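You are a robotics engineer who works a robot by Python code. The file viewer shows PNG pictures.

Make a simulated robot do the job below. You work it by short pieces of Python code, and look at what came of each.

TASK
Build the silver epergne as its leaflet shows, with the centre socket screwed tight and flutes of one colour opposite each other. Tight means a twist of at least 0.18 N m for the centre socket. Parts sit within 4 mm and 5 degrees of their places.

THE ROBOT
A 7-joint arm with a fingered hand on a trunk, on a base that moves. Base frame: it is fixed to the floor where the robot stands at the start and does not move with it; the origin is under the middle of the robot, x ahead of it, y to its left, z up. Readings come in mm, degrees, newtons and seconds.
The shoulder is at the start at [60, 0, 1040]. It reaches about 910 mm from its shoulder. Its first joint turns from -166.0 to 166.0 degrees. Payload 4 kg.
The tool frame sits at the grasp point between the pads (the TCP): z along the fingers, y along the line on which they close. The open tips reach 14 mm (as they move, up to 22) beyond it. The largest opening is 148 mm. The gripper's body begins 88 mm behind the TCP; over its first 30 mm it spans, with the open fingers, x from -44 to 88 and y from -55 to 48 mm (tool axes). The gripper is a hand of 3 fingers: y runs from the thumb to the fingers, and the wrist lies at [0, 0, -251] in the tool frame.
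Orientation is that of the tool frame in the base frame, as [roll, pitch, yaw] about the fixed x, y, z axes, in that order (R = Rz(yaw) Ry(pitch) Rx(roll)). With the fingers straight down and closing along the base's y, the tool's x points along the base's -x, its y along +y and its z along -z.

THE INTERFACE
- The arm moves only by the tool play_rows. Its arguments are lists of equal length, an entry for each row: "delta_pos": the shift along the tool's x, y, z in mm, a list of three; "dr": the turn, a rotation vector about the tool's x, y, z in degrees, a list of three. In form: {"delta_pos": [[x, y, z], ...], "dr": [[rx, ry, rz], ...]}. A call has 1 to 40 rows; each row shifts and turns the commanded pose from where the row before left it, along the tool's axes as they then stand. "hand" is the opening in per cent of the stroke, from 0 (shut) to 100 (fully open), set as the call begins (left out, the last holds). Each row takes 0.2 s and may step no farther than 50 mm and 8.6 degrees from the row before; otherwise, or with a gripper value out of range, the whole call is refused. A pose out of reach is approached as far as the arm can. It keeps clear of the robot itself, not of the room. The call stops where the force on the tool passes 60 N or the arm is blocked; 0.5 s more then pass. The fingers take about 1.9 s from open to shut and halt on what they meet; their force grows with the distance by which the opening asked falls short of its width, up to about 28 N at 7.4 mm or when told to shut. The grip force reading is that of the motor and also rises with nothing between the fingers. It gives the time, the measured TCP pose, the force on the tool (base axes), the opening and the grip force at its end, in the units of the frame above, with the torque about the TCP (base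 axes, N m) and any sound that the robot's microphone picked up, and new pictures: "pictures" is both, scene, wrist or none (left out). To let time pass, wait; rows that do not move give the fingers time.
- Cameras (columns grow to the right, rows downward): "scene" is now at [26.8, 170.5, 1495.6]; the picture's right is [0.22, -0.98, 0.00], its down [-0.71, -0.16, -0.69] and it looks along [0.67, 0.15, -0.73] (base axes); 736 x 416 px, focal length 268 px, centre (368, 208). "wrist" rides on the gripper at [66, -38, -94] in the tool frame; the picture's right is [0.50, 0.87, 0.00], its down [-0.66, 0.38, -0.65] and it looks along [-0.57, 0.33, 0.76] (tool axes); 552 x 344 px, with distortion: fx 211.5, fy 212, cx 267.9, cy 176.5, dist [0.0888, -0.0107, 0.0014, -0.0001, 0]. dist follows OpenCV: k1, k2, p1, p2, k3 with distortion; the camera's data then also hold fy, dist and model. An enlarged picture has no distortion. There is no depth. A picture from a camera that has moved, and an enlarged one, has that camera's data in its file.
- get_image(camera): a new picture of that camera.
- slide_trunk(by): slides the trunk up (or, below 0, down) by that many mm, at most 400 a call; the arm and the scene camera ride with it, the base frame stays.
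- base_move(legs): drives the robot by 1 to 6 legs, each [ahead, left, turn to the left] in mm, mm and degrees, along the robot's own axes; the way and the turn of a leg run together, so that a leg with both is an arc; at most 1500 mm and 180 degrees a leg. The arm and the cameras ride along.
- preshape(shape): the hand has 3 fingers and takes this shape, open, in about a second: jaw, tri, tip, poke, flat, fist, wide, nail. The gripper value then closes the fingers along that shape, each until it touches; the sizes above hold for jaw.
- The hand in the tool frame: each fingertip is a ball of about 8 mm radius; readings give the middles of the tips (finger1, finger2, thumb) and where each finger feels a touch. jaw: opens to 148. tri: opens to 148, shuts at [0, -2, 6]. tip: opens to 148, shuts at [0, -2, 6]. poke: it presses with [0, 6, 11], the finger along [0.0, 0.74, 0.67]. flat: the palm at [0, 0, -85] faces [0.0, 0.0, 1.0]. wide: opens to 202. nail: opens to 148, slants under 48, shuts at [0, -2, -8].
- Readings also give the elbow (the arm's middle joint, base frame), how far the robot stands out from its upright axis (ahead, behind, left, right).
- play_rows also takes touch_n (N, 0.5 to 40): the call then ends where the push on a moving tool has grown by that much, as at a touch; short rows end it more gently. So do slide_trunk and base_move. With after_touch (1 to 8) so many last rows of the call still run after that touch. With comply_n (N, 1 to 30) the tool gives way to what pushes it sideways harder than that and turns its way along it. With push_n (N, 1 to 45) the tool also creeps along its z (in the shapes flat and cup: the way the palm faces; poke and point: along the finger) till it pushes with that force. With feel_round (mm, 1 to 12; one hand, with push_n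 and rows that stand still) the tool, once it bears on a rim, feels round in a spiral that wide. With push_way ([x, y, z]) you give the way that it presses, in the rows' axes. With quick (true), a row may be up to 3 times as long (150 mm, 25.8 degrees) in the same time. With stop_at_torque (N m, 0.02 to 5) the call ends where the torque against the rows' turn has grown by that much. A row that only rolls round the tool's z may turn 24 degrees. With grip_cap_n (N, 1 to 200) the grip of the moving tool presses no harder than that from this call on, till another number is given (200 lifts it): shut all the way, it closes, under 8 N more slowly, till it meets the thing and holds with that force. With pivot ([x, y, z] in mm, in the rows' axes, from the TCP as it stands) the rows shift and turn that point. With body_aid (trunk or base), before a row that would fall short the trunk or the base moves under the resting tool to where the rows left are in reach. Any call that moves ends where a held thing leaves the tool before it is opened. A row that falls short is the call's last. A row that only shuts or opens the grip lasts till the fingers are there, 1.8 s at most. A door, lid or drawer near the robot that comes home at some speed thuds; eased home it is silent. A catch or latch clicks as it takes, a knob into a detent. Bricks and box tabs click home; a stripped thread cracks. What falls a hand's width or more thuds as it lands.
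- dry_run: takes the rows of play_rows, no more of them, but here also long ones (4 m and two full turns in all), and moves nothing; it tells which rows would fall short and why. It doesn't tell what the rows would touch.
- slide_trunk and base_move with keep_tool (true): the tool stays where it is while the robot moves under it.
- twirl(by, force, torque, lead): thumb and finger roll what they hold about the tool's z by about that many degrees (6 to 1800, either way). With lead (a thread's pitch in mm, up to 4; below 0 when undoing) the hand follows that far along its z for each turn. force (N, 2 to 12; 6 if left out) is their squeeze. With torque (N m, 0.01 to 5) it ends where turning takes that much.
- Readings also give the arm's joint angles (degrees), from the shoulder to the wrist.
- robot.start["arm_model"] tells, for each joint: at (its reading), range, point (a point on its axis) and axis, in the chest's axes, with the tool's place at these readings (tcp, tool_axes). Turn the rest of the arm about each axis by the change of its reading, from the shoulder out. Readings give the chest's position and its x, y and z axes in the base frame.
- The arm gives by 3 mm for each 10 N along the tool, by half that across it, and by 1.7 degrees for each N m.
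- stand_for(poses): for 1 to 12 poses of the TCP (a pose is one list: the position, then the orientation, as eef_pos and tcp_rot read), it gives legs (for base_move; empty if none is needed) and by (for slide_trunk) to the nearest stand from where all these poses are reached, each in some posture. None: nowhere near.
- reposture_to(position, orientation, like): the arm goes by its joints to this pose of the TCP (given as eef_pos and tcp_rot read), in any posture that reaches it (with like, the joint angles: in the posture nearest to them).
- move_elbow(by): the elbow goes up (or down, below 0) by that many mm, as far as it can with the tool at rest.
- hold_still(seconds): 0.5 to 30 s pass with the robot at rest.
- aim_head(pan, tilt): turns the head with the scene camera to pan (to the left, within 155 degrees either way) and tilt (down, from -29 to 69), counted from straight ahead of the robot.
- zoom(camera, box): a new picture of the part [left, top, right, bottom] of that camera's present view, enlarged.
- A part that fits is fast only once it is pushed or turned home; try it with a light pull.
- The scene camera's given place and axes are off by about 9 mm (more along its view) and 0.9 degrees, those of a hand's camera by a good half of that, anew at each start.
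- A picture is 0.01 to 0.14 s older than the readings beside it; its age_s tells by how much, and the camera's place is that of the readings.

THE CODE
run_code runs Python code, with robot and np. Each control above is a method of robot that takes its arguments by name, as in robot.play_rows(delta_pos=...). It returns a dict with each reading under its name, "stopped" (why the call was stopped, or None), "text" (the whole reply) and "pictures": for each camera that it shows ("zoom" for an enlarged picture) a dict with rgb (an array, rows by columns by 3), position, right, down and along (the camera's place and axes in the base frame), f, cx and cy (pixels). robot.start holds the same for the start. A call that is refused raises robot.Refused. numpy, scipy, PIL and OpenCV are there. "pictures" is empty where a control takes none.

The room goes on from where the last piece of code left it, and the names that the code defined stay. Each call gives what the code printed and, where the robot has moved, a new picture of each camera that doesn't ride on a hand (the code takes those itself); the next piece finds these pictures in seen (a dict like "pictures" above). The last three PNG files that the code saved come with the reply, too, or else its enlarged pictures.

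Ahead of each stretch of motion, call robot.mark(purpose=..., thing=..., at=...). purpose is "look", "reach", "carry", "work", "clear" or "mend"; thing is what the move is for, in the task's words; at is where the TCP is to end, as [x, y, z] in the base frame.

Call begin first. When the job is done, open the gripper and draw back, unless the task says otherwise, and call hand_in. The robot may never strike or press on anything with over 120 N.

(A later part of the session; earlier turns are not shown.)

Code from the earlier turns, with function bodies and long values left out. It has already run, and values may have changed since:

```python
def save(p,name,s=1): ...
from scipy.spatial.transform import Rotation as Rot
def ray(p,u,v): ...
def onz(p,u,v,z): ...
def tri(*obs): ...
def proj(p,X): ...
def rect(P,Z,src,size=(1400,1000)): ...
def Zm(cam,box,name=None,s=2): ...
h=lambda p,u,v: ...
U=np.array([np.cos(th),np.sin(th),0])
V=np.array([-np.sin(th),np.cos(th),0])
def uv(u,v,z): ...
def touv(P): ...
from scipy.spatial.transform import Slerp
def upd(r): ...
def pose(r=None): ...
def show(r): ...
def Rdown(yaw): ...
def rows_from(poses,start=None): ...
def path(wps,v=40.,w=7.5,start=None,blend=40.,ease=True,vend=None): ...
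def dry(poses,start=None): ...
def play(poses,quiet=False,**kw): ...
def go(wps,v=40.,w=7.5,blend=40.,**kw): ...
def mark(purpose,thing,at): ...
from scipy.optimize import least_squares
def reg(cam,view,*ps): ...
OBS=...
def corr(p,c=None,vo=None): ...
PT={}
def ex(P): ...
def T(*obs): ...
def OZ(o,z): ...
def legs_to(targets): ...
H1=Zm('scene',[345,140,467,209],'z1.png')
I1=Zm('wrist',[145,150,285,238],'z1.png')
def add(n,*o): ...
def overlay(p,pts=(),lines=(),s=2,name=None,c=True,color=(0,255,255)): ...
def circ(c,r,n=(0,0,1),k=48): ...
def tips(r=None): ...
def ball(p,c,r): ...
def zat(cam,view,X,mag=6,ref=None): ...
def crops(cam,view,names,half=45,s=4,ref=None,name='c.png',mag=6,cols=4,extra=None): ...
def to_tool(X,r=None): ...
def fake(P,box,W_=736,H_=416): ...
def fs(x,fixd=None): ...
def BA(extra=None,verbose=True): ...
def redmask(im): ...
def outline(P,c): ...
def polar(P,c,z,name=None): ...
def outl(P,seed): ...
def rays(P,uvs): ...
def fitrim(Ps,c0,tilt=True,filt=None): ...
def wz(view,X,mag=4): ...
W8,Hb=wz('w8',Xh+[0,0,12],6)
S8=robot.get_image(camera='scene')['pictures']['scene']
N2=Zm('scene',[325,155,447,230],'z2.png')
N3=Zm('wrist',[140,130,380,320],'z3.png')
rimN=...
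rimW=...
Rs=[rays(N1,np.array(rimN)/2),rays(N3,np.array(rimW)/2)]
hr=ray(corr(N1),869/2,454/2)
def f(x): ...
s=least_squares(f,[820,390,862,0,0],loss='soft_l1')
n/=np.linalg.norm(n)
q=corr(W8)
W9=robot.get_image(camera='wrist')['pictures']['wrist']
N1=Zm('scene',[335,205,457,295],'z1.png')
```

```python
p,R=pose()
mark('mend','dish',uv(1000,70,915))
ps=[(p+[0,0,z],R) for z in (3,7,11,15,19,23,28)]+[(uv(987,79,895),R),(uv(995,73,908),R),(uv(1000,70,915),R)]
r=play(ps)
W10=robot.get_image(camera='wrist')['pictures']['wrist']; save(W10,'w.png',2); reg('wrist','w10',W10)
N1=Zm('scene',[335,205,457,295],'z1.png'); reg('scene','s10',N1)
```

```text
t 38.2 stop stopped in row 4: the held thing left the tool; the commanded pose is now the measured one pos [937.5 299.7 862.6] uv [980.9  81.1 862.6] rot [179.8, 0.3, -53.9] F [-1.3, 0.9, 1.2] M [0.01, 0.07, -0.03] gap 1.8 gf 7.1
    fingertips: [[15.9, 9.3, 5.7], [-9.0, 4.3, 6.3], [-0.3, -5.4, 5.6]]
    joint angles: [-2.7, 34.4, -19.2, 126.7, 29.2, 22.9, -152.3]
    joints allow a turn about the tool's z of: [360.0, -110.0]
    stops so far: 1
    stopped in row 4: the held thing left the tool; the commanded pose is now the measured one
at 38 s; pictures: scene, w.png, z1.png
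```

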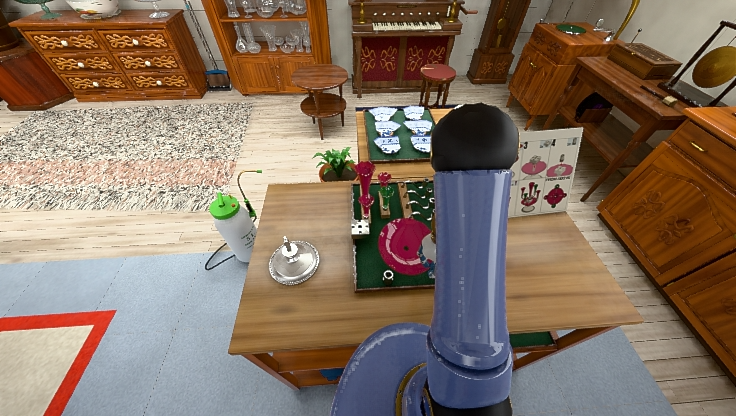

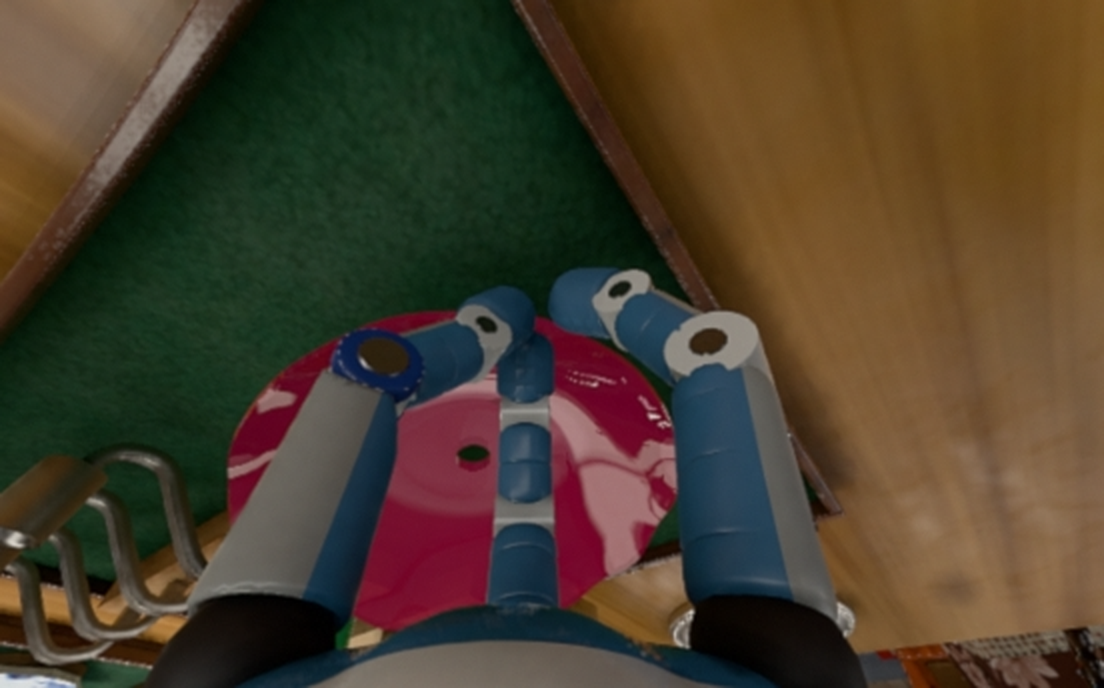

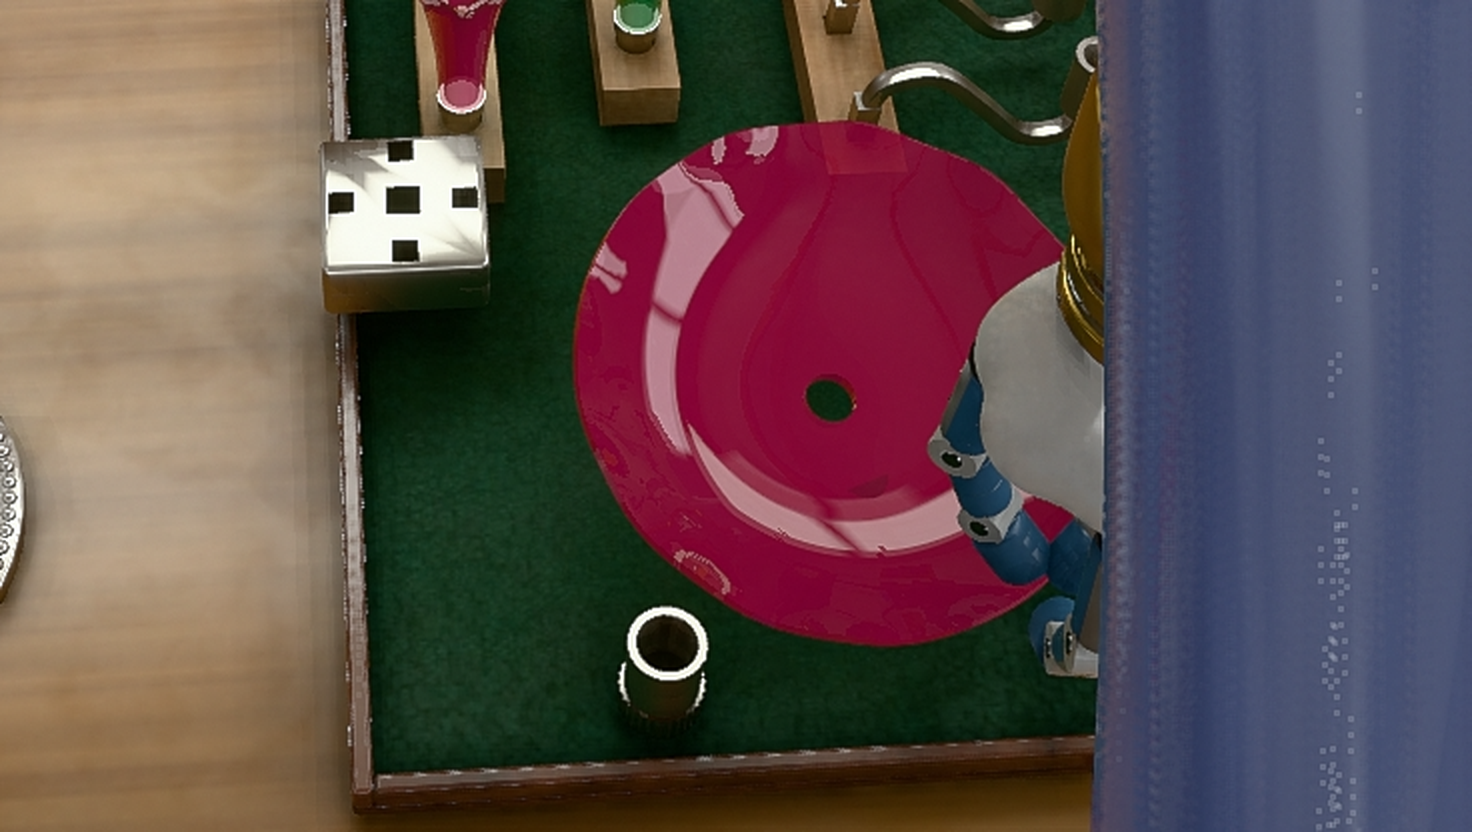

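```python
p,R=pose()
ps=[(p+[0,0,z],R) for z in (6,11,16,21,27)]+[(uv(987,78,900),R),(uv(995,73,911),R),(uv(1000,70,916),R)]
r=play(ps,hand=14)
W10=robot.get_image(camera='wrist')['pictures']['wrist']; save(W10,'w.png',2); reg('wrist','w10',W10)
N1=Zm('scene',[335,205,457,295],'z1.png'); reg('scene','s10',N1)
```

```text
t 40.2 stop None pos [958.5 294.  917.2] uv [1000.1   70.8  917.2] rot [179.8, 0.3, -53.9] F [-0.3, 0.3, -0.3] M [-0.01, 0.02, 0.03] gap 28.4 gf 0.0
    fingertips: [[18.7, 10.8, 6.2], [-19.3, 11.5, 6.5], [0.7, -21.9, 5.7]]
    joint angles: [-4.5, 25.6, -25.2, 128.1, 22.1, 30.1, -149.6]
    joints allow a turn about the tool's z of: [360.0, -100.0]
    stops so far: 1
at 40 s; pictures: scene, w.png, z1.png
```

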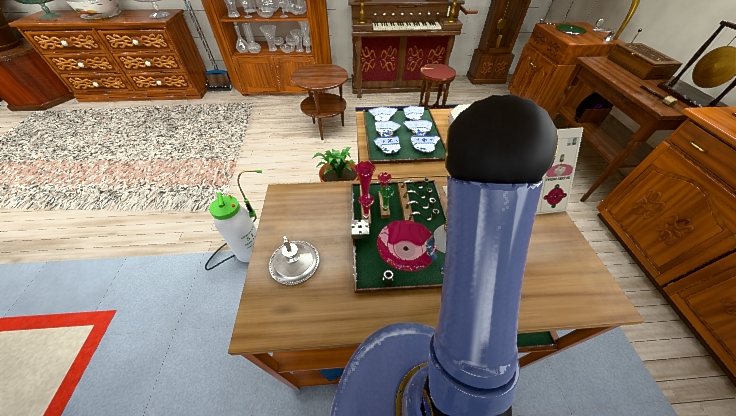

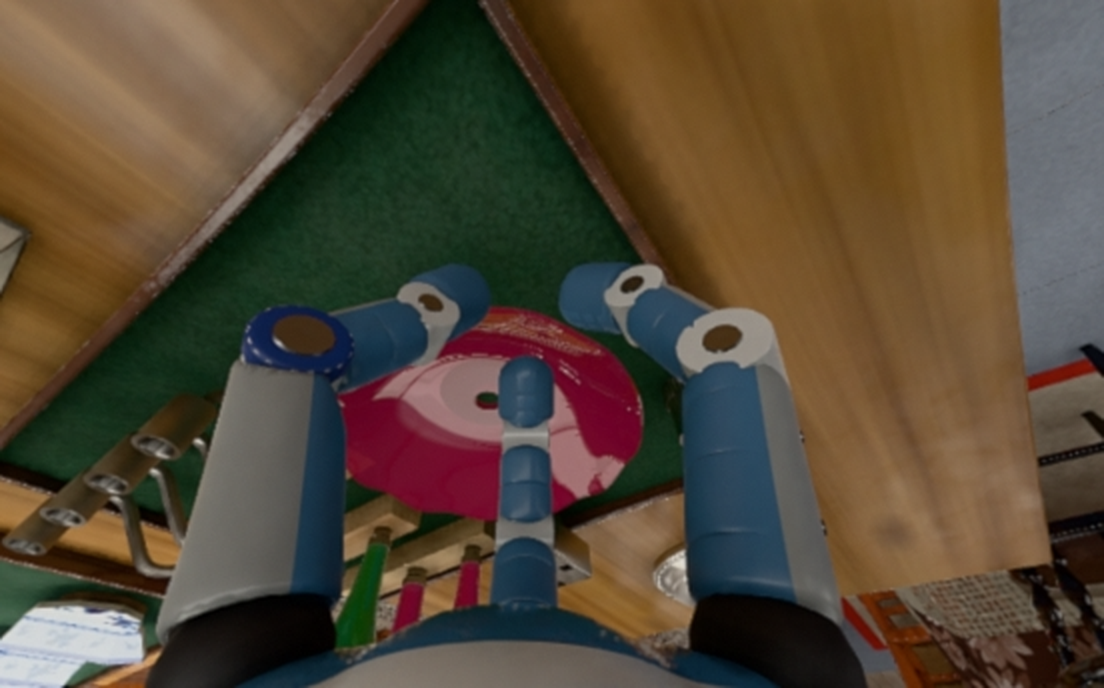

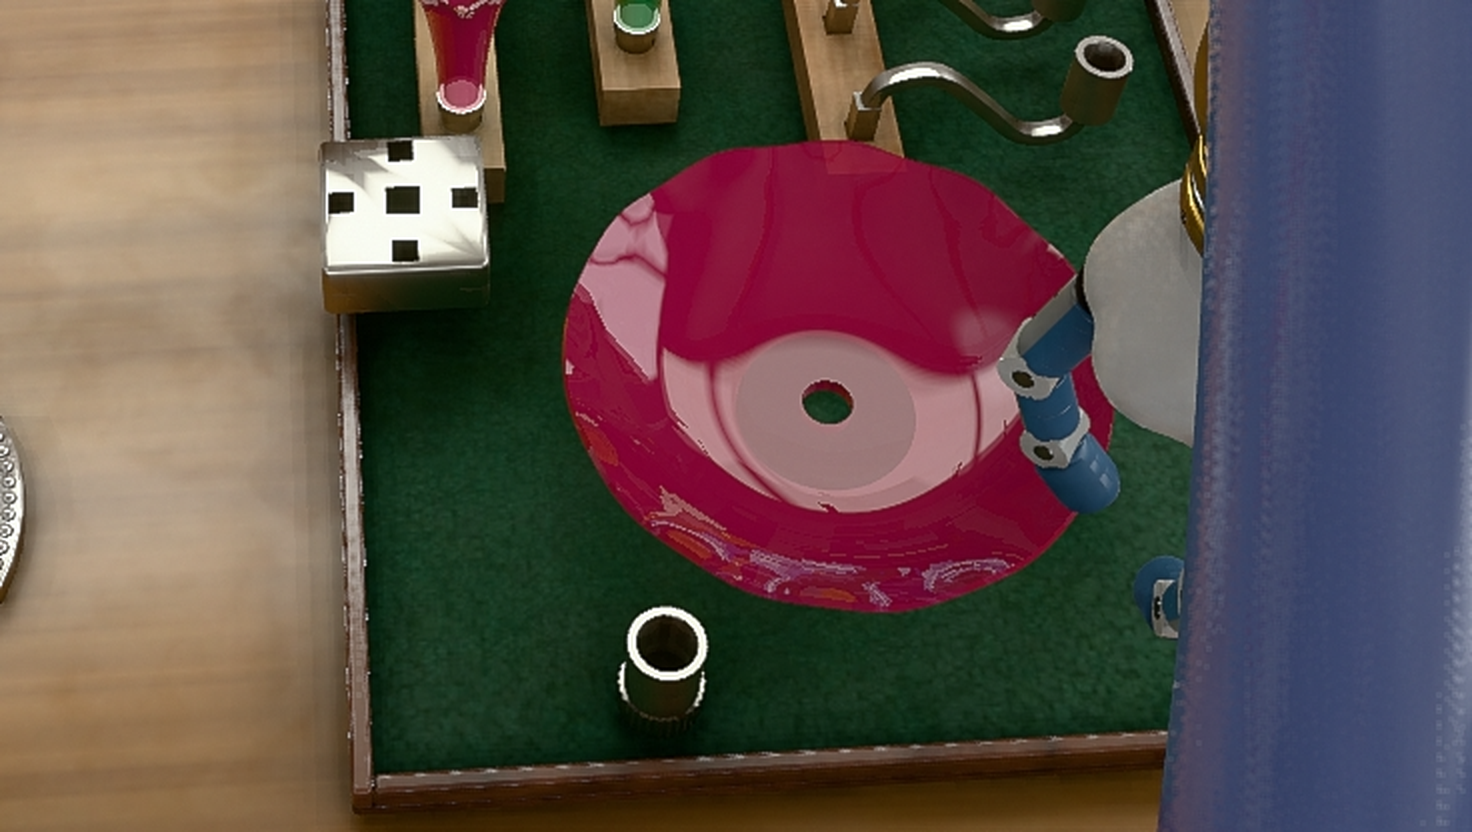

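```python
print('floor',T(h(H1,588,704),h(I1,670,332))[1:],T(h(H1,497,704),h(I1,737,357))[1:])
print('rack top',T(h(H1,594,658),h(I1,662,372))[1:],T(h(H1,497,660),h(I1,730,397))[1:])
PT['dishH']=OZ(h(N1,828,402),831.5); print(touv(PT['dishH']))
pw=crops('wrist','w10',['dishH'],ref=W10,name='c1.png',mag=5,cols=1,half=60)
s=fitrim([N1],PT['dishH'],tilt=False,filt=lambda P,o:o[(o[:,0]<490)]); print(s.x[:4],touv(s.x[:3]))
def Rpinch(az,pitch,top='thumb'):
    a=np.radians(az+13); ph=np.radians(pitch)
    z=np.array([np.cos(a)*np.cos(ph),np.sin(a)*np.cos(ph),-np.sin(ph)]); x=np.array([np.sin(a),-np.cos(a),0]); y=np.cross(z,x)
    R=Rot.from_matrix(np.stack([x,y,z],1))
    return R if top=='thumb' else R*Rot.from_euler('z',-120,degrees=True)
for top in('thumb','finger1'):
    Rp=Rpinch(150,26,top); print(top,Rp.apply([0,-1,0]),Rp.apply([.866,.5,0]),'cam',touv(Rp.apply([76,-40,-100])),'turn',(pose()[1].inv()*Rp).as_rotvec(degrees=True))
    ps=path([(uv(1040,95,905),Rp),(uv(1000,118,853),Rp)]); print(len(ps),dry(ps))
```

```text
floor (array([882.5, 291.9, 826.9]), array([0.4, 0.4])) (array([853.3, 291. , 827.5]), array([0.5, 0.5]))
rack top (array([882.6, 292. , 848.4]), array([0.7, 0.7])) (array([852.5, 293.9, 845.7]), array([0.3, 0.3]))
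[920.4 164.1 831.5]
[ 811.8 -119.  1582.2    0. ] [ 764.2 -298.6 1582.2]
thumb [-0.4  0.1  0.9] [ 0.5  0.8 -0.4] cam [100.7  29.6  79.8] turn [  34.5  -69.  -111.2]
22 every row is in reach
fingertips at the last pose, as now bent (base frame): [[953.0, 359.0, 840.0], [942.0, 322.0, 840.0], [933.0, 345.0, 869.0]]
finger1 [-0.  -0.9 -0.4] [-0.4  0.1  0.9] cam [ 24.1 -97.8  85. ] turn [-74.    4.5  99.6]
21 every row is in reach
fingertips at the last pose, as now bent (base frame): [[933.0, 345.0, 870.0], [953.0, 359.0, 840.0], [942.0, 322.0, 840.0]]
at 40 s; pictures: scene, c1.png
```

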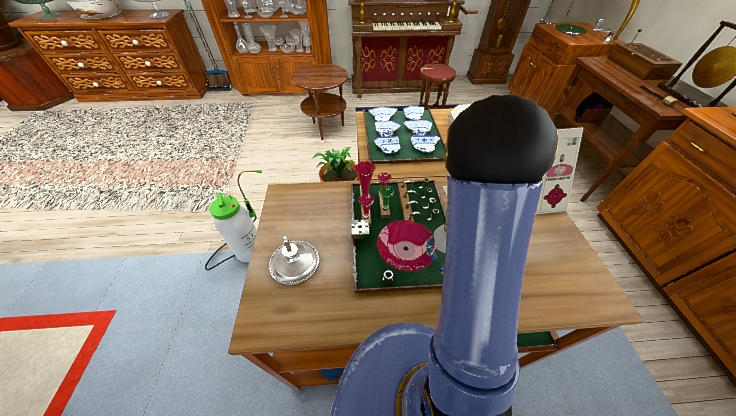

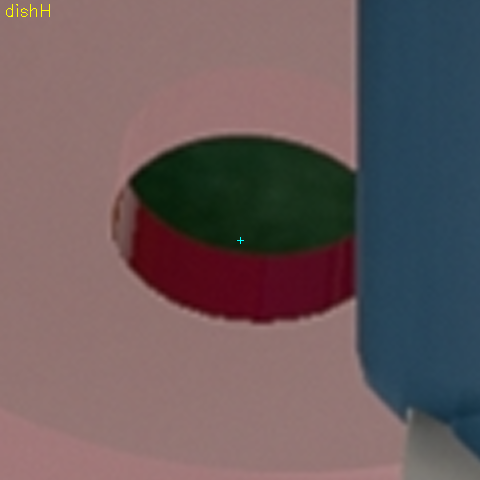

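```python
def hand_spheres(gap):
    rt=gap/2+8; rd=np.interp(rt,[8,22,82,110],[21,32,78.5,97]); zd=np.interp(rt,[8,22,82,110],[-7,-9,-12,-25]); rm=np.interp(rt,[8,22,82,110],[44,50,67.5,76]); zm=np.interp(rt,[8,82,110],[-34,-42,-50]); zt=np.interp(rt,[82,110],[6,-12])
    S=[]
    for a,nm in((30,'f1'),(150,'f2'),(-90,'th')):
        e=np.array([np.cos(np.radians(a)),np.sin(np.radians(a)),0]); k=lambda r,z:e*r+np.array([0,0,z])
        P=[(k(rt,zt),8.5),(k(rd,zd),10),(k(rm,zm),12),(k(40,-88),13)]
        for (A,ra),(B,rb) in zip(P[:-1],P[1:]):
            for t in (0,.33,.66): S.append((A+(B-A)*t,ra+(rb-ra)*t,nm))
    S+=[(np.array([0,0,z]),r,'palm') for z,r in((-115,32),(-140,45),(-175,48),(-210,55),(-251,62))]
    S+=[(np.array([42*np.cos(np.radians(a)),42*np.sin(np.radians(a)),-105]),17,'palm') for a in(30,150,-90)]
    S+=[(np.array([82,-45,-108]),22,'cam'),(np.array([55,-30,-118]),12,'cam')]
    return S
def d_cyl(X,c,r,z0,z1):
    dr=np.linalg.norm(X[:,:2]-np.array(c)[:2],axis=1)-r; dz=np.maximum(z0-X[:,2],X[:,2]-z1)
    return np.minimum(np.maximum(dr,dz),0)+np.hypot(np.maximum(dr,0),np.maximum(dz,0))
def d_box(X,lo,hi):
    Y=np.stack([X@U,X@V,X[:,2]],1); q=np.maximum(np.array(lo)-Y,Y-np.array(hi)); return np.linalg.norm(np.maximum(q,0),axis=1)+np.minimum(q.max(1),0)
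OB={'table':lambda X:d_box(X,[410,-108,780],[1620,505,813]),'trayfloor':lambda X:d_box(X,[748,23,813],[1088,470,826.5]),
'trayF':lambda X:d_box(X,[1079,23,813],[1088,470,836]),'trayR':lambda X:d_box(X,[748,23,813],[1088,31,836]),'trayN':lambda X:d_box(X,[748,23,813],[757,470,836]),
'leaflet':lambda X:d_box(X,[1112,260,813],[1540,480,1130]),'sock':lambda X:d_cyl(X,PT['sock'],15,826,866),
'rackA':lambda X:d_box(X,[932,238,826],[964,456,847]),'rack2':lambda X:d_box(X,[852,291,826],[883,415,847]),'rack1':lambda X:d_box(X,[782,255,826],[813,448,847]),
'hub':lambda X:d_box(X,[744,199,826],[803,258,875]),'plate':lambda X:d_cyl(X,uv(906,-270,0),178,925,985),
'dish':lambda X:d_cyl(X,PT['dishH'],95,850,862),'foot':lambda X:d_cyl(X,PT['tip'],78,813,840),'stem':lambda X:d_cyl(X,PT['tip'],9,813,958)}
for k in(1,2,3,4):
    OB['cup%d'%k]=(lambda k:lambda X:d_cyl(X,PT['cup%d'%k],10.5,850,883))(k)
    OB['wire%d'%k]=(lambda v:lambda X:d_box(X,[943,v-4,845],[1000,v+4,884]))(touv(PT['cup%d'%k])[1])
def d_flute(X,c,H,Rr):
    return np.min([d_cyl(X,c,9+(Rr-9)*(t**2.2),c[2]+H*(t-.125),c[2]+H*t) for t in np.arange(1,9)/8],axis=0)
for k in('fG1','fR1','fG2','fR2'): OB[k]=(lambda c:lambda X:d_flute(X,c,85,27))(PT[k].copy())
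OB['fBig']=(lambda c:lambda X:d_flute(X,c,160,34))(PT['fBig'].copy())
def clear(poses,gap,skip=(),top=5,start=None,held=()):
    S=hand_spheres(gap)+list(held); C=np.array([s[0] for s in S]);Rr=np.array([s[1] for s in S]); best={}
    pp=[start or pose()]+list(poses)
    for i in range(1,len(pp)):
        for t in(.33,.66,1):
            p=np.array(pp[i-1][0])*(1-t)+np.array(pp[i][0])*t; R=Slerp([0,1],Rot.concatenate([pp[i-1][1],pp[i][1]]))(t); X=p+R.apply(C)
            for n,fn in OB.items():
                if n in skip: continue
                d=fn(X)-Rr; j=d.argmin()
                if n not in best or d[j]<best[n][0]: best[n]=(round(float(d[j]),1),S[j][2],i)
    print('clear',sorted([(v,n) for n,v in best.items()])[:top])
Rp=Rpinch(150,22,'finger1'); dd=Rot.from_euler('z',163,degrees=True).apply([1,0,0])
cD=PT['dishH'].copy()
def at_rho(rho,z): q=cD-dd*rho; q[2]=z; return q
p,R=pose(); Rm=Slerp([0,1],Rot.concatenate([R,Rp]))(.8)
ps=path([(at_rho(135,898),Rm),(at_rho(120,862),Rp)],w=8.3,blend=30); print(len(ps),dry(ps)); clear(ps,48)
ps2=path([(at_rho(100,856),Rp),(at_rho(78,853),Rp)],v=6,start=ps[-1]); clear(ps2,48,start=ps[-1])
```

```text
17 every row is in reach
fingertips at the last pose, as now bent (base frame): [[961.0, 336.0, 880.0], [978.0, 350.0, 849.0], [967.0, 314.0, 849.0]]
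clear [((3.0, 'f2', 17), 'trayF'), ((7.0, 'th', 17), 'trayR'), ((9.9, 'f2', 17), 'trayfloor'), ((19.9, 'f1', 17), 'dish'), ((23.4, 'f2', 17), 'table')]
clear [((0.3, 'f2', 3), 'trayF'), ((0.9, 'f2', 9), 'trayfloor'), ((2.9, 'f2', 8), 'dish'), ((7.1, 'th', 1), 'trayR'), ((14.4, 'f2', 9), 'table')]
at 40 s; pictures: scene
```

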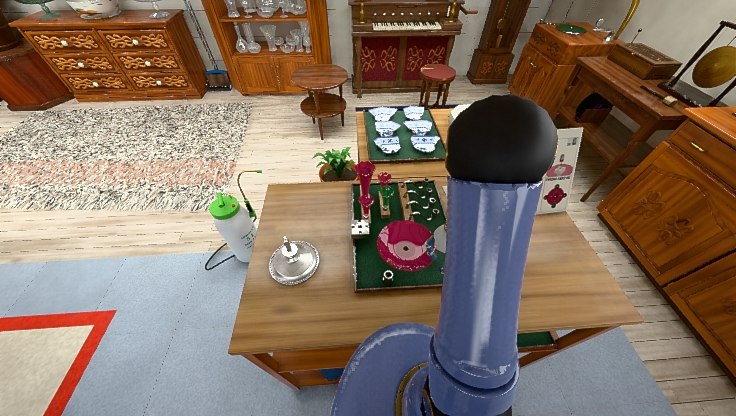

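```python
AZ=142;Rp=Rpinch(AZ,24,'finger1'); dd=Rot.from_euler('z',AZ+13,degrees=True).apply([1,0,0])
p,R=pose(); Rm=Slerp([0,1],Rot.concatenate([R,Rp]))(.8)
ps=path([(at_rho(130,898),Rm),(at_rho(114,862),Rp)],w=8.3,blend=30); print(len(ps),dry(ps)); clear(ps,48)
ps2=path([(at_rho(100,857),Rp),(at_rho(78,854),Rp)],v=6,start=ps[-1]); clear(ps2,48,start=ps[-1])
mark('mend','dish',at_rho(78,854))
r=play(ps,hand=24)
W11=robot.get_image(camera='wrist')['pictures']['wrist']; save(W11,'w.png',2); reg('wrist','w11',W11)
N1=Zm('scene',[365,215,525,305]); reg('scene','s11',N1); tp=tips()
overlay(N1,[cD]+list(tp),[circ(cD+[0,0,27.3],94)]+[ball(N1,t,10) for t in tp],name='z1.png')
overlay(W11,[cD]+list(tp),[circ(cD+[0,0,27.3],94)]+[ball(W11,t,10) for t in tp],name='w.png')
```

```text
18 every row is in reach
fingertips at the last pose, as now bent (base frame): [[950.0, 325.0, 879.0], [970.0, 337.0, 849.0], [954.0, 302.0, 849.0]]
clear [((4.7, 'th', 18), 'trayR'), ((5.7, 'f2', 18), 'trayF'), ((9.9, 'f2', 18), 'trayfloor'), ((15.4, 'th', 18), 'dish'), ((23.4, 'f2', 18), 'table')]
clear [((1.6, 'f2', 7), 'dish'), ((1.9, 'f2', 8), 'trayfloor'), ((2.5, 'th', 3), 'trayR'), ((5.6, 'f2', 1), 'trayF'), ((15.4, 'f2', 8), 'table')]
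t 44.1 stop None pos [962.8 318.1 862.2] uv [1009.7   93.4  862.2] rot [131.9, -52.3, -150.4] F [0.1, -0.2, 0.2] M [0.02, -0.04, 0.02] gap 48.6 gf 0.1
    fingertips: [[28.1, 15.2, 6.1], [-27.2, 16.7, 5.8], [0.2, -31.9, 5.9]]
    joint angles: [39.7, 60.3, -14.9, 117.4, 82.0, 79.1, -118.6]
    joints allow a turn about the tool's z of: [290.0, -50.0]
    stops so far: 1
at 44 s; pictures: scene, z1.png, w.png
```

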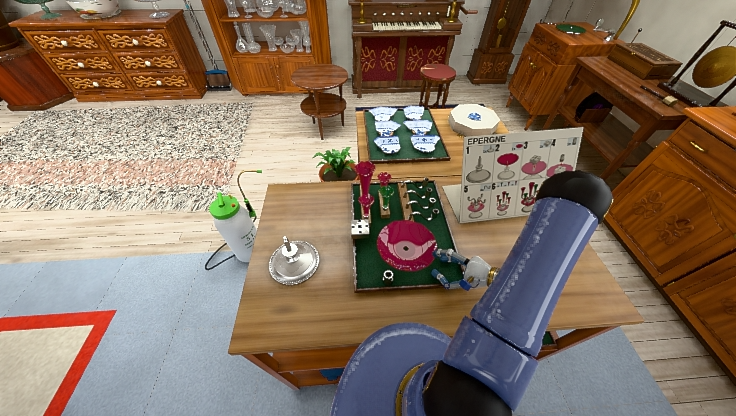

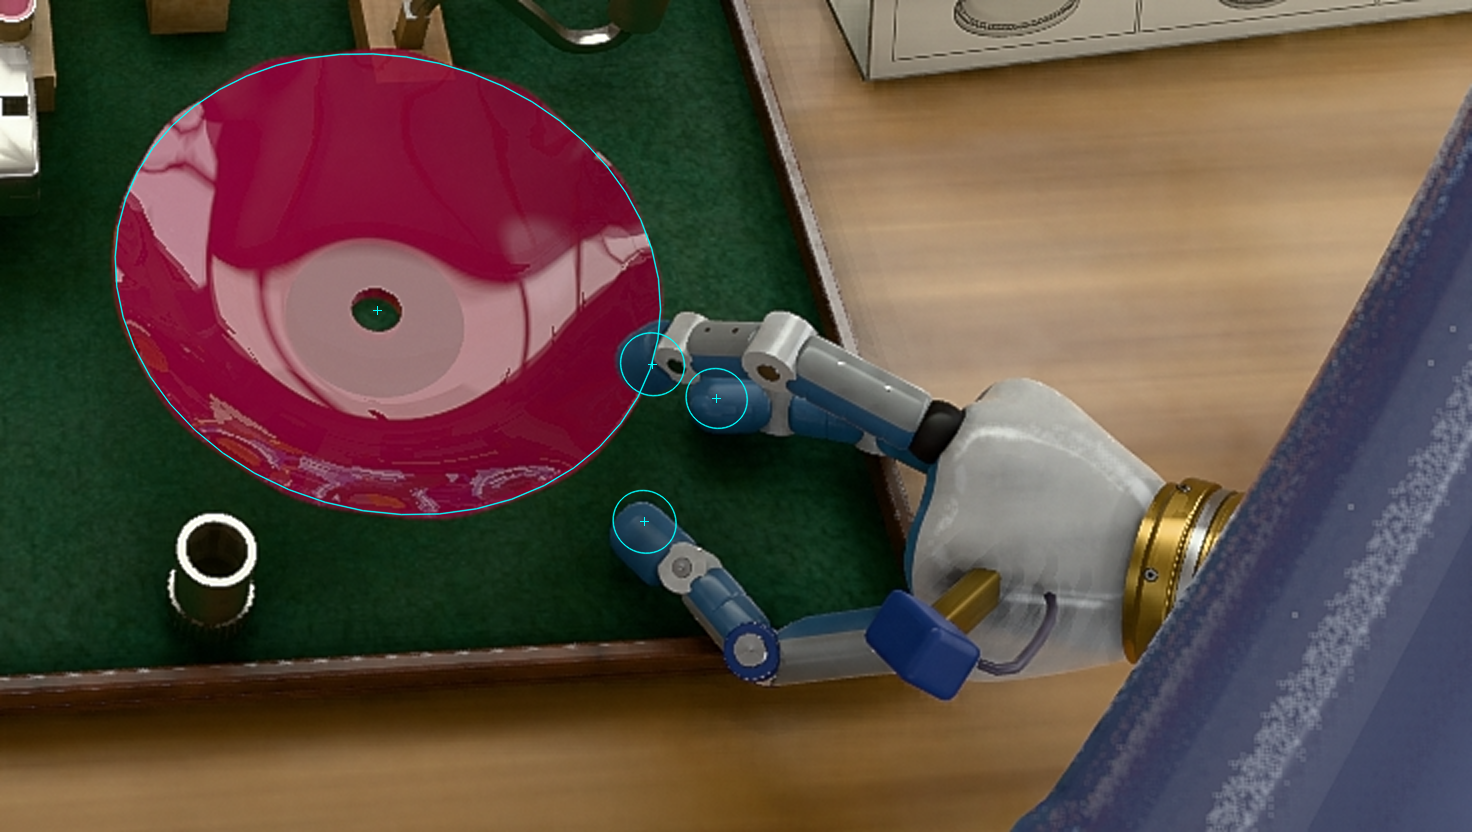

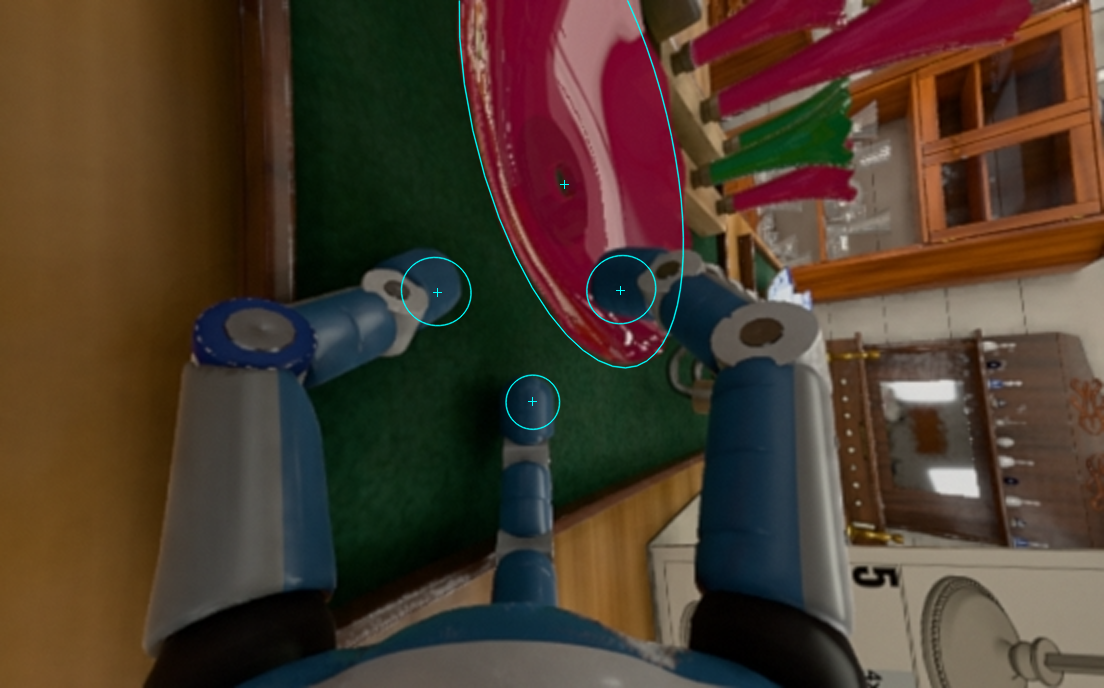

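```python
pw11=crops('wrist','w11',['dishH','fR1','fG2','fR2'],ref=W11,name='c1.png',mag=4,half=60,s=3)
ps11=crops('scene','s11',['dishH','sock','tip','cup4'],name='c2.png')
Q1=Zm('wrist',[320,0,552,140],'z1.png'); reg('wrist','w11',Q1)
```

```text
at 44 s; pictures: c1.png, c2.png, z1.png
```

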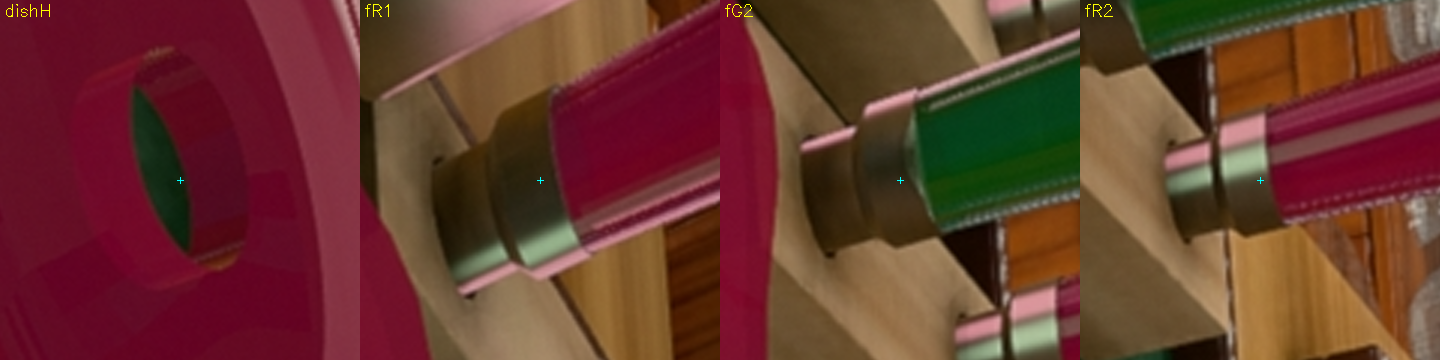

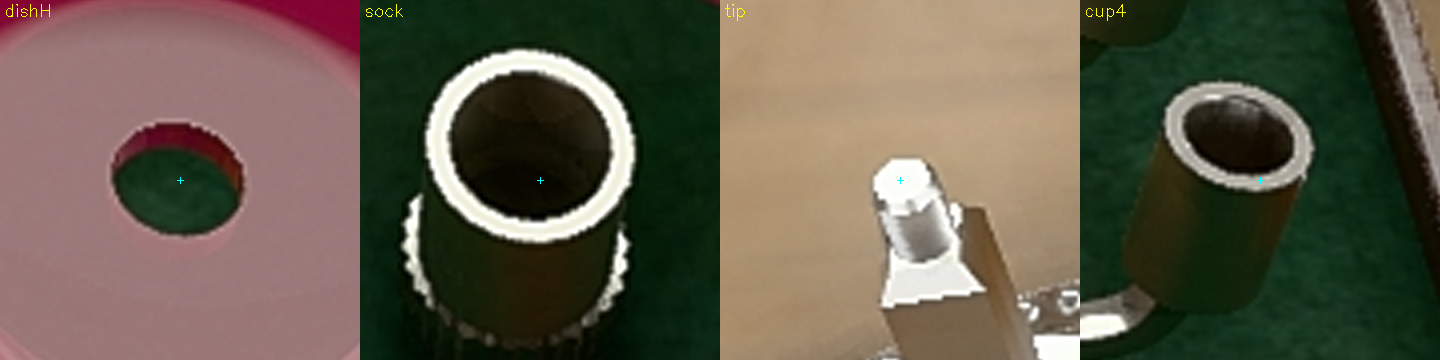

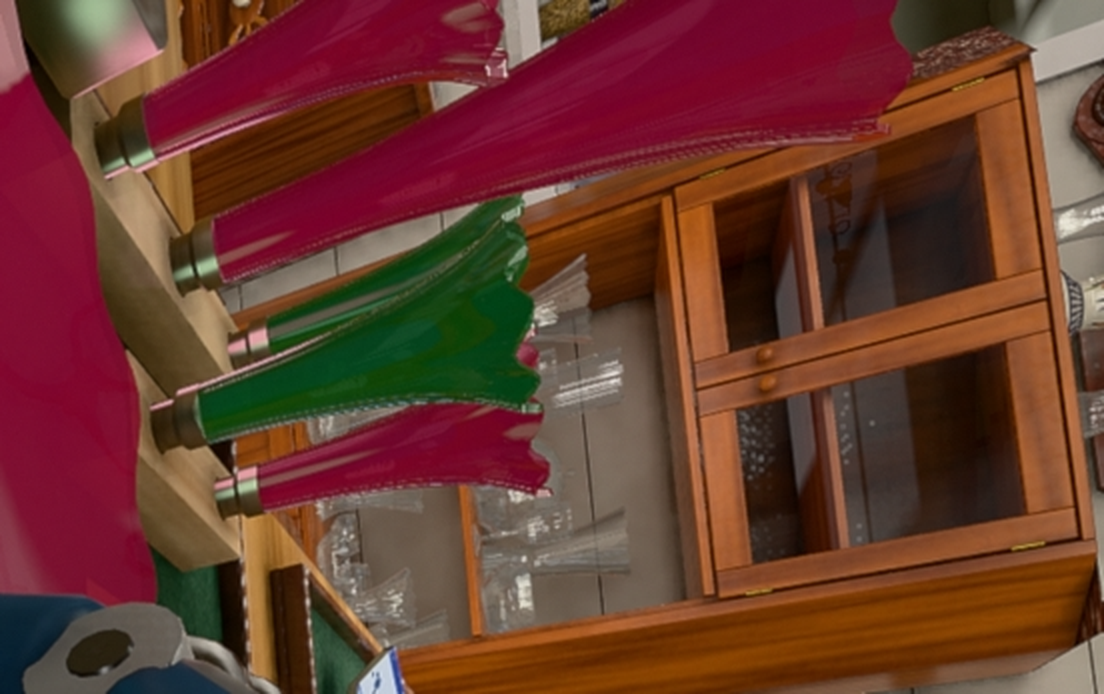

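```python
add('dishH2',ps11(178,179),pw11(190,159,1.5),pw(256,228,1.5)); add('tip',ps11(902,181))
for k in list(OBS):
    if k not in('tip','collar','dishH2','tabNL','legL') and not k.endswith('_0'): 
        OBS[k+'_0']=OBS.pop(k); PT[k+'_0']=PT[k].copy()
def ex(P):
    r=[]
    r+=[(P[k+'_0'][2]-P['hubC_0'][2])/.1 for k in('hubN','hubL','hubR','hubF')]
    r+=[(P['trNL_0'][2]-P['trNR_0'][2])/.7,(P['trFR_0'][2]-P['trNR_0'][2])/.7,(P['fG1_0'][2]-P['fR1_0'][2])/.7]
    r+=list((P['tip']-P['collar'])[:2]/.3)+[P['legL'][2]/2,(P['dishH2'][2]-P['dishH0_0'][2])/.4]
    return r
BA(ex,['dishH2','tip','collar','hubC_0','w11'])
cD=PT['dishH2'].copy(); dz=cD[2]-831.5
ps2=path([(at_rho(100,858.5+dz),Rp),(at_rho(88,854.5+dz),Rp),(at_rho(78,854+dz),Rp)],v=5,blend=6,ease=False)
r=play(ps2,touch_n=3)
W12=robot.get_image(camera='wrist')['pictures']['wrist']; reg('wrist','w12',W12)
N1=Zm('scene',[365,215,525,305]); reg('scene','s12',N1); tp=tips()
overlay(N1,[cD]+list(tp),[circ(cD+[0,0,27.3],94)],name='z1.png')
overlay(W12,[cD]+list(tp),[circ(cD+[0,0,27.3],94)],name='w.png')
```

```text
tip [514.7 261.4 958.4] uv [560.3 138.9 958.4] sd [0.8 0.8 1. ] res [0.1 0.3 0.  0.2 0.  0.1 0.1 0.  0.1]
collar [514.4 261.2 890.9] uv [560.  138.8 890.9] sd [0.8 0.8 1. ] res [0.1 0.3 0.4 0.5 0.4]
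dishH2 [859.4 366.6 832.2] uv [919.9 163.8 832.2] sd [0.6 0.7 1. ] res [0.2 0.1 0.3]
hubC_0 [744.3 394.8 875.5] uv [814.  217.3 875.5] sd [0.6 0.6 0.9] res [0.3 0.4 0.2 0.3 0.3 0.2 0.2 0.1 0.  0.  0.3]
cost 131 223 cal [5.33, -2.42, 13.43, 0.55, -0.05, -0.88] [2.92, -1.02, -11.72, -0.16, 0.16, -0.03] sdw [0.63, 0.56, 1.27, 0.07, 0.09, 0.11]
{'w11': [0.05, 0.0, -0.06, -0.01, -0.01, -0.01]}
t 45.9 stop stopped in row 7: the force on the tool changed by as much as was asked; the commanded pose now lies on the row's line, as far along as the tool got pos [943.2 327.5 854.5] uv [992.7 106.9 854.5] rot [132.4, -52.3, -150.6] F [-0.8, 0.2, 3.5] M [-0.23, -0.09, -0.02] gap 48.3 gf 0.0
    fingertips: [[28.1, 15.2, 6.1], [-27.2, 16.7, 5.8], [0.2, -31.9, 5.9]]
    touch: [-, -, [-7.9, -62.4, -37.8]]
    joint angles: [38.0, 60.7, -13.1, 117.7, 84.5, 77.2, -118.5]
    joints allow a turn about the tool's z of: [290.0, -50.0]
    stops so far: 1
    stopped in row 7: the force on the tool changed by as much as was asked; the commanded pose now lies on the row's line, as far along as the tool got
at 46 s; pictures: scene, z1.png, w.png
```

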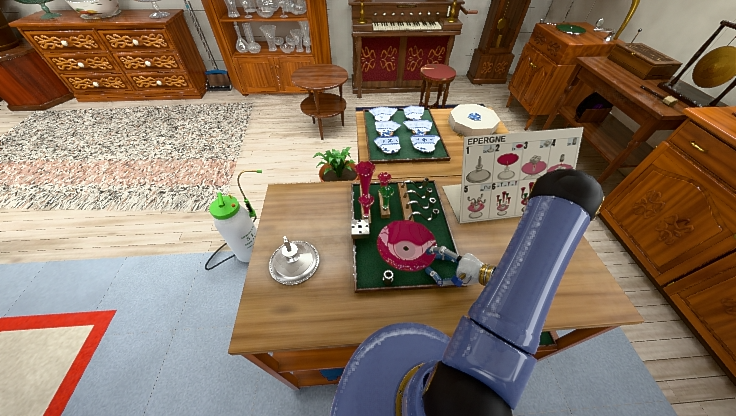

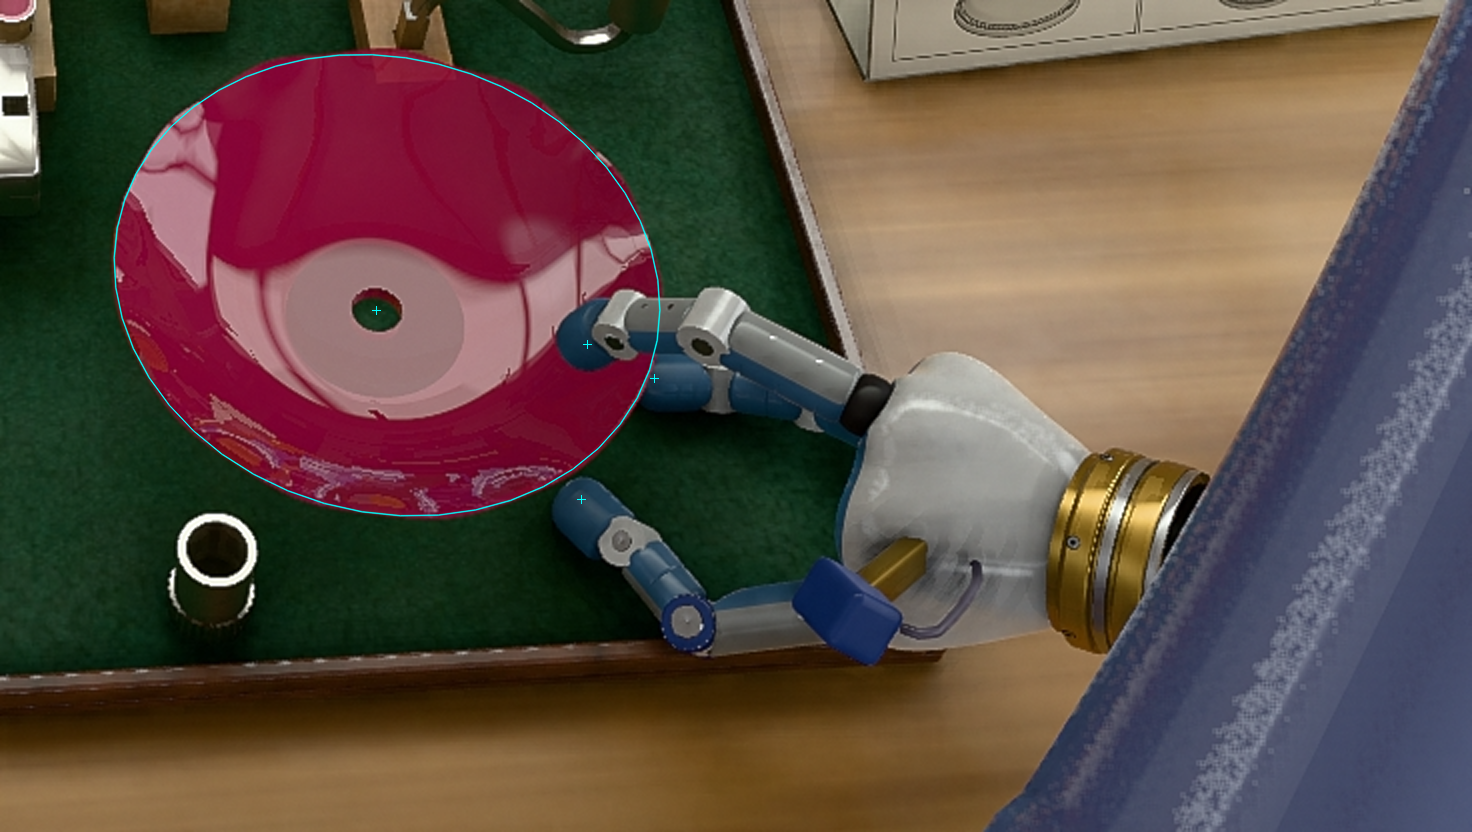

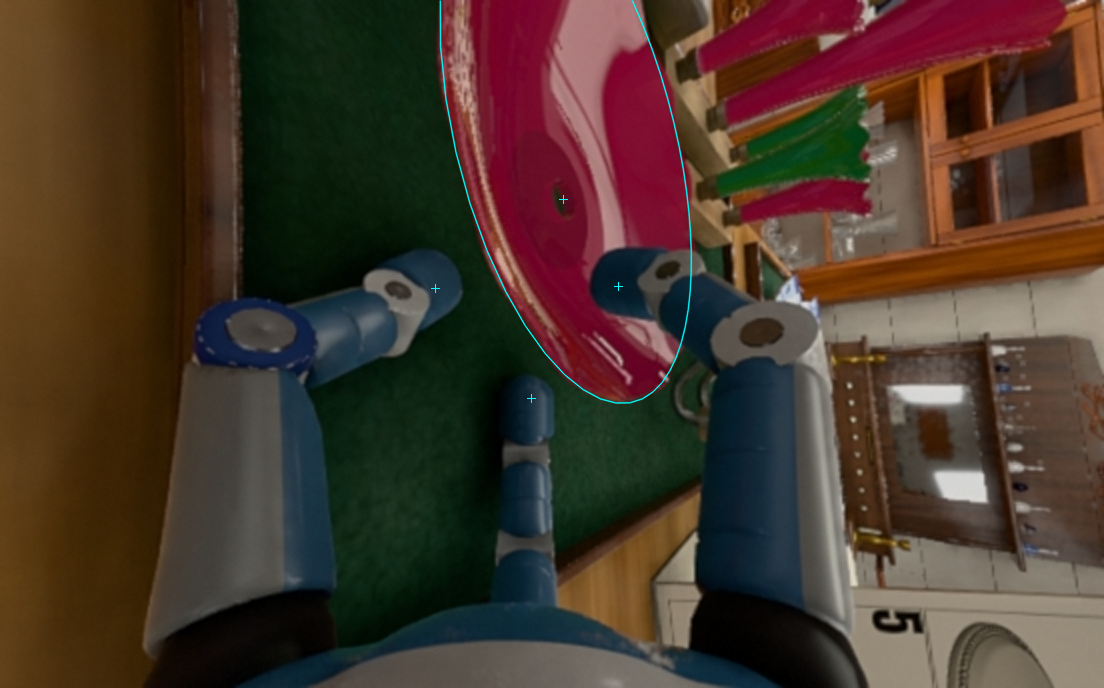

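```python
p,R=pose(); print(touv(p+R.apply([-7.9,-62.4,-37.8])))
ps=[(at_rho(90,856.8),R),(at_rho(86,857),R),(at_rho(82,856.3),R),(at_rho(78,855.6),R)]
r=play(ps,touch_n=3.5)
N1=Zm('scene',[365,215,525,305]); reg('scene','s13',N1); tp=tips()
overlay(N1,[cD]+list(tp),[circ(cD+[0,0,27.3],94)],name='z1.png')
hole=zat('scene','s13',cD); m=hole['rgb'].astype(int); g=(m[...,1]>m[...,0]+15); u0=proj(corr(hole),cD)[0]
yy,xx=np.nonzero(g); k=np.hypot(xx-u0[0],yy-u0[1])<25; print('hole off px',xx[k].mean()-u0[0],yy[k].mean()-u0[1])
```

```text
[1001.5   36.6  835.7]
t 47.2 stop None pos [932.  331.9 856.3] uv [982.8 113.7 856.3] rot [131.6, -52.1, -150.2] F [0.0, 0.7, 0.0] M [0.01, -0.01, 0.04] gap 50.1 gf 0.1
    fingertips: [[28.1, 15.2, 6.1], [-27.2, 16.7, 5.8], [-0.3, -33.4, 6.2]]
    joint angles: [37.0, 60.4, -11.8, 118.3, 86.2, 76.3, -119.1]
    joints allow a turn about the tool's z of: [290.0, -50.0]
    stops so far: 1
hole off px -0.01668880372312742 2.167311345787766
at 47 s; pictures: scene, z1.png
```

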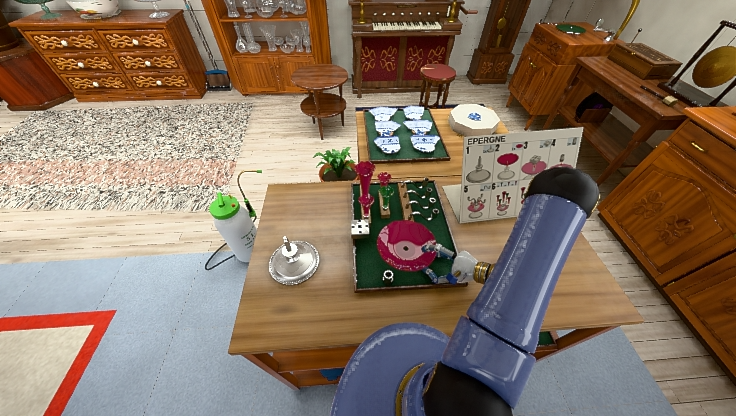

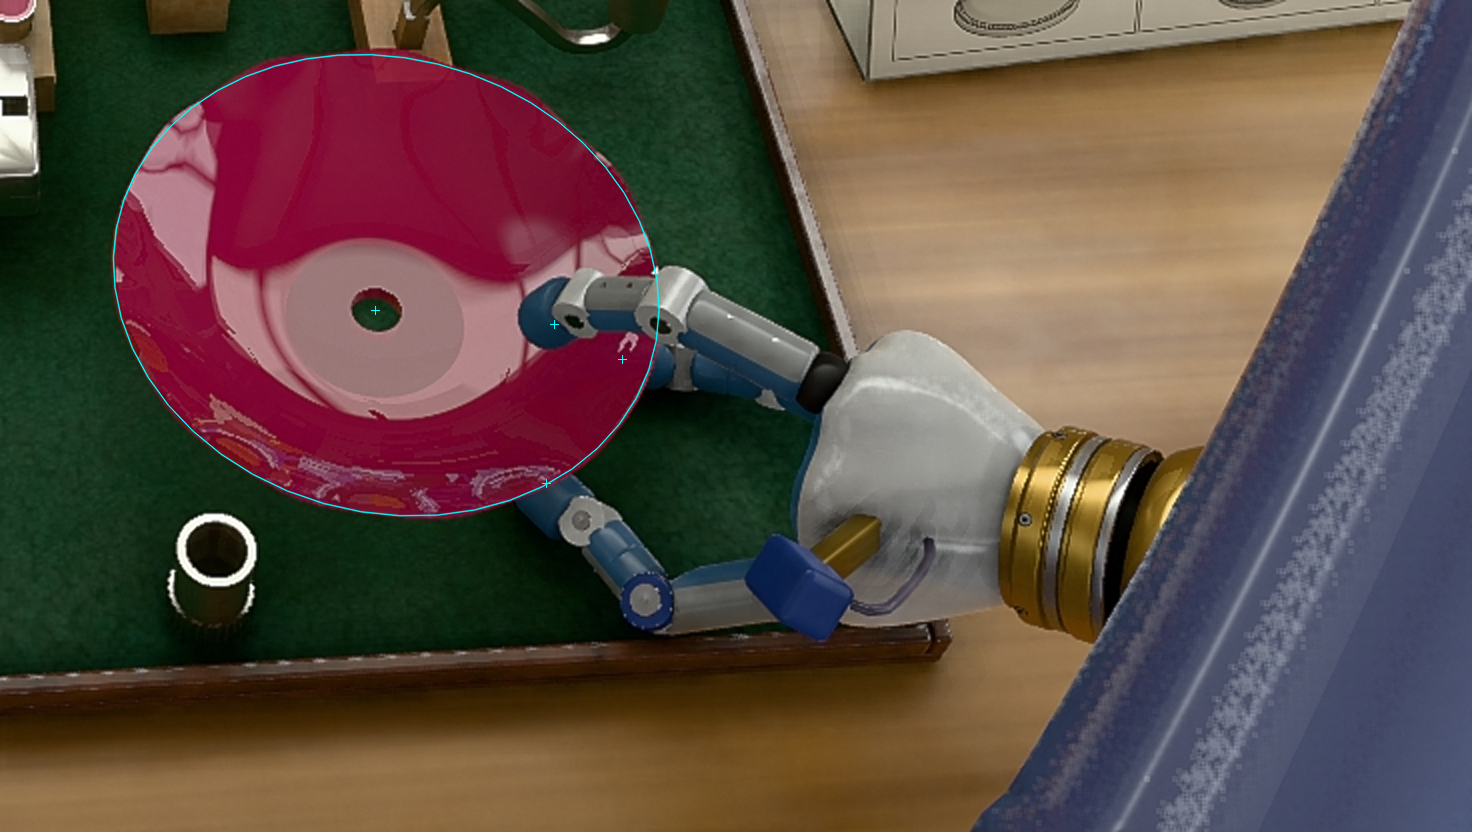

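```python
p,R=pose()
ps=[(p+dd*1+[0,0,-.5],R),(p+dd*3+[0,0,-2],R),(p+dd*4+[0,0,-3],R),(p+dd*4+[0,0,-3],R),(p+dd*4+[0,0,-3],R),(p+dd*4+[0,0,-3],R)]
r=play(ps,hand=0,grip_cap_n=26)
W14=robot.get_image(camera='wrist')['pictures']['wrist']; reg('wrist','w14',W14)
N1=Zm('scene',[365,215,525,305]); reg('scene','s14',N1); tp=tips()
overlay(N1,[cD]+list(tp),[circ(cD+[0,0,27.3],94)],name='z1.png')
overlay(W14,[cD]+list(tp),[circ(cD+[0,0,27.3],94)],name='w.png')
```

```text
t 48.9 stop None pos [928.9 334.5 853.5] uv [980.3 117.  853.5] rot [131.6, -52.1, -150.3] F [-0.4, -0.5, -0.1] M [-0.03, -0.02, 0.01] gap 26.9 gf 0.0
    mean force: [0.48, -0.02, 0.06]
    fingertips: [[11.7, 6.4, 6.0], [-20.8, 11.5, 5.3], [-0.8, -24.2, 6.0]]
    touch: [-, [-13.6, 14.2, 7.1], -]
    joint angles: [36.8, 60.9, -11.4, 118.1, 86.8, 75.9, -119.2]
    joints allow a turn about the tool's z of: [290.0, -50.0]
    stops so far: 1
at 49 s; pictures: scene, z1.png, w.png
```

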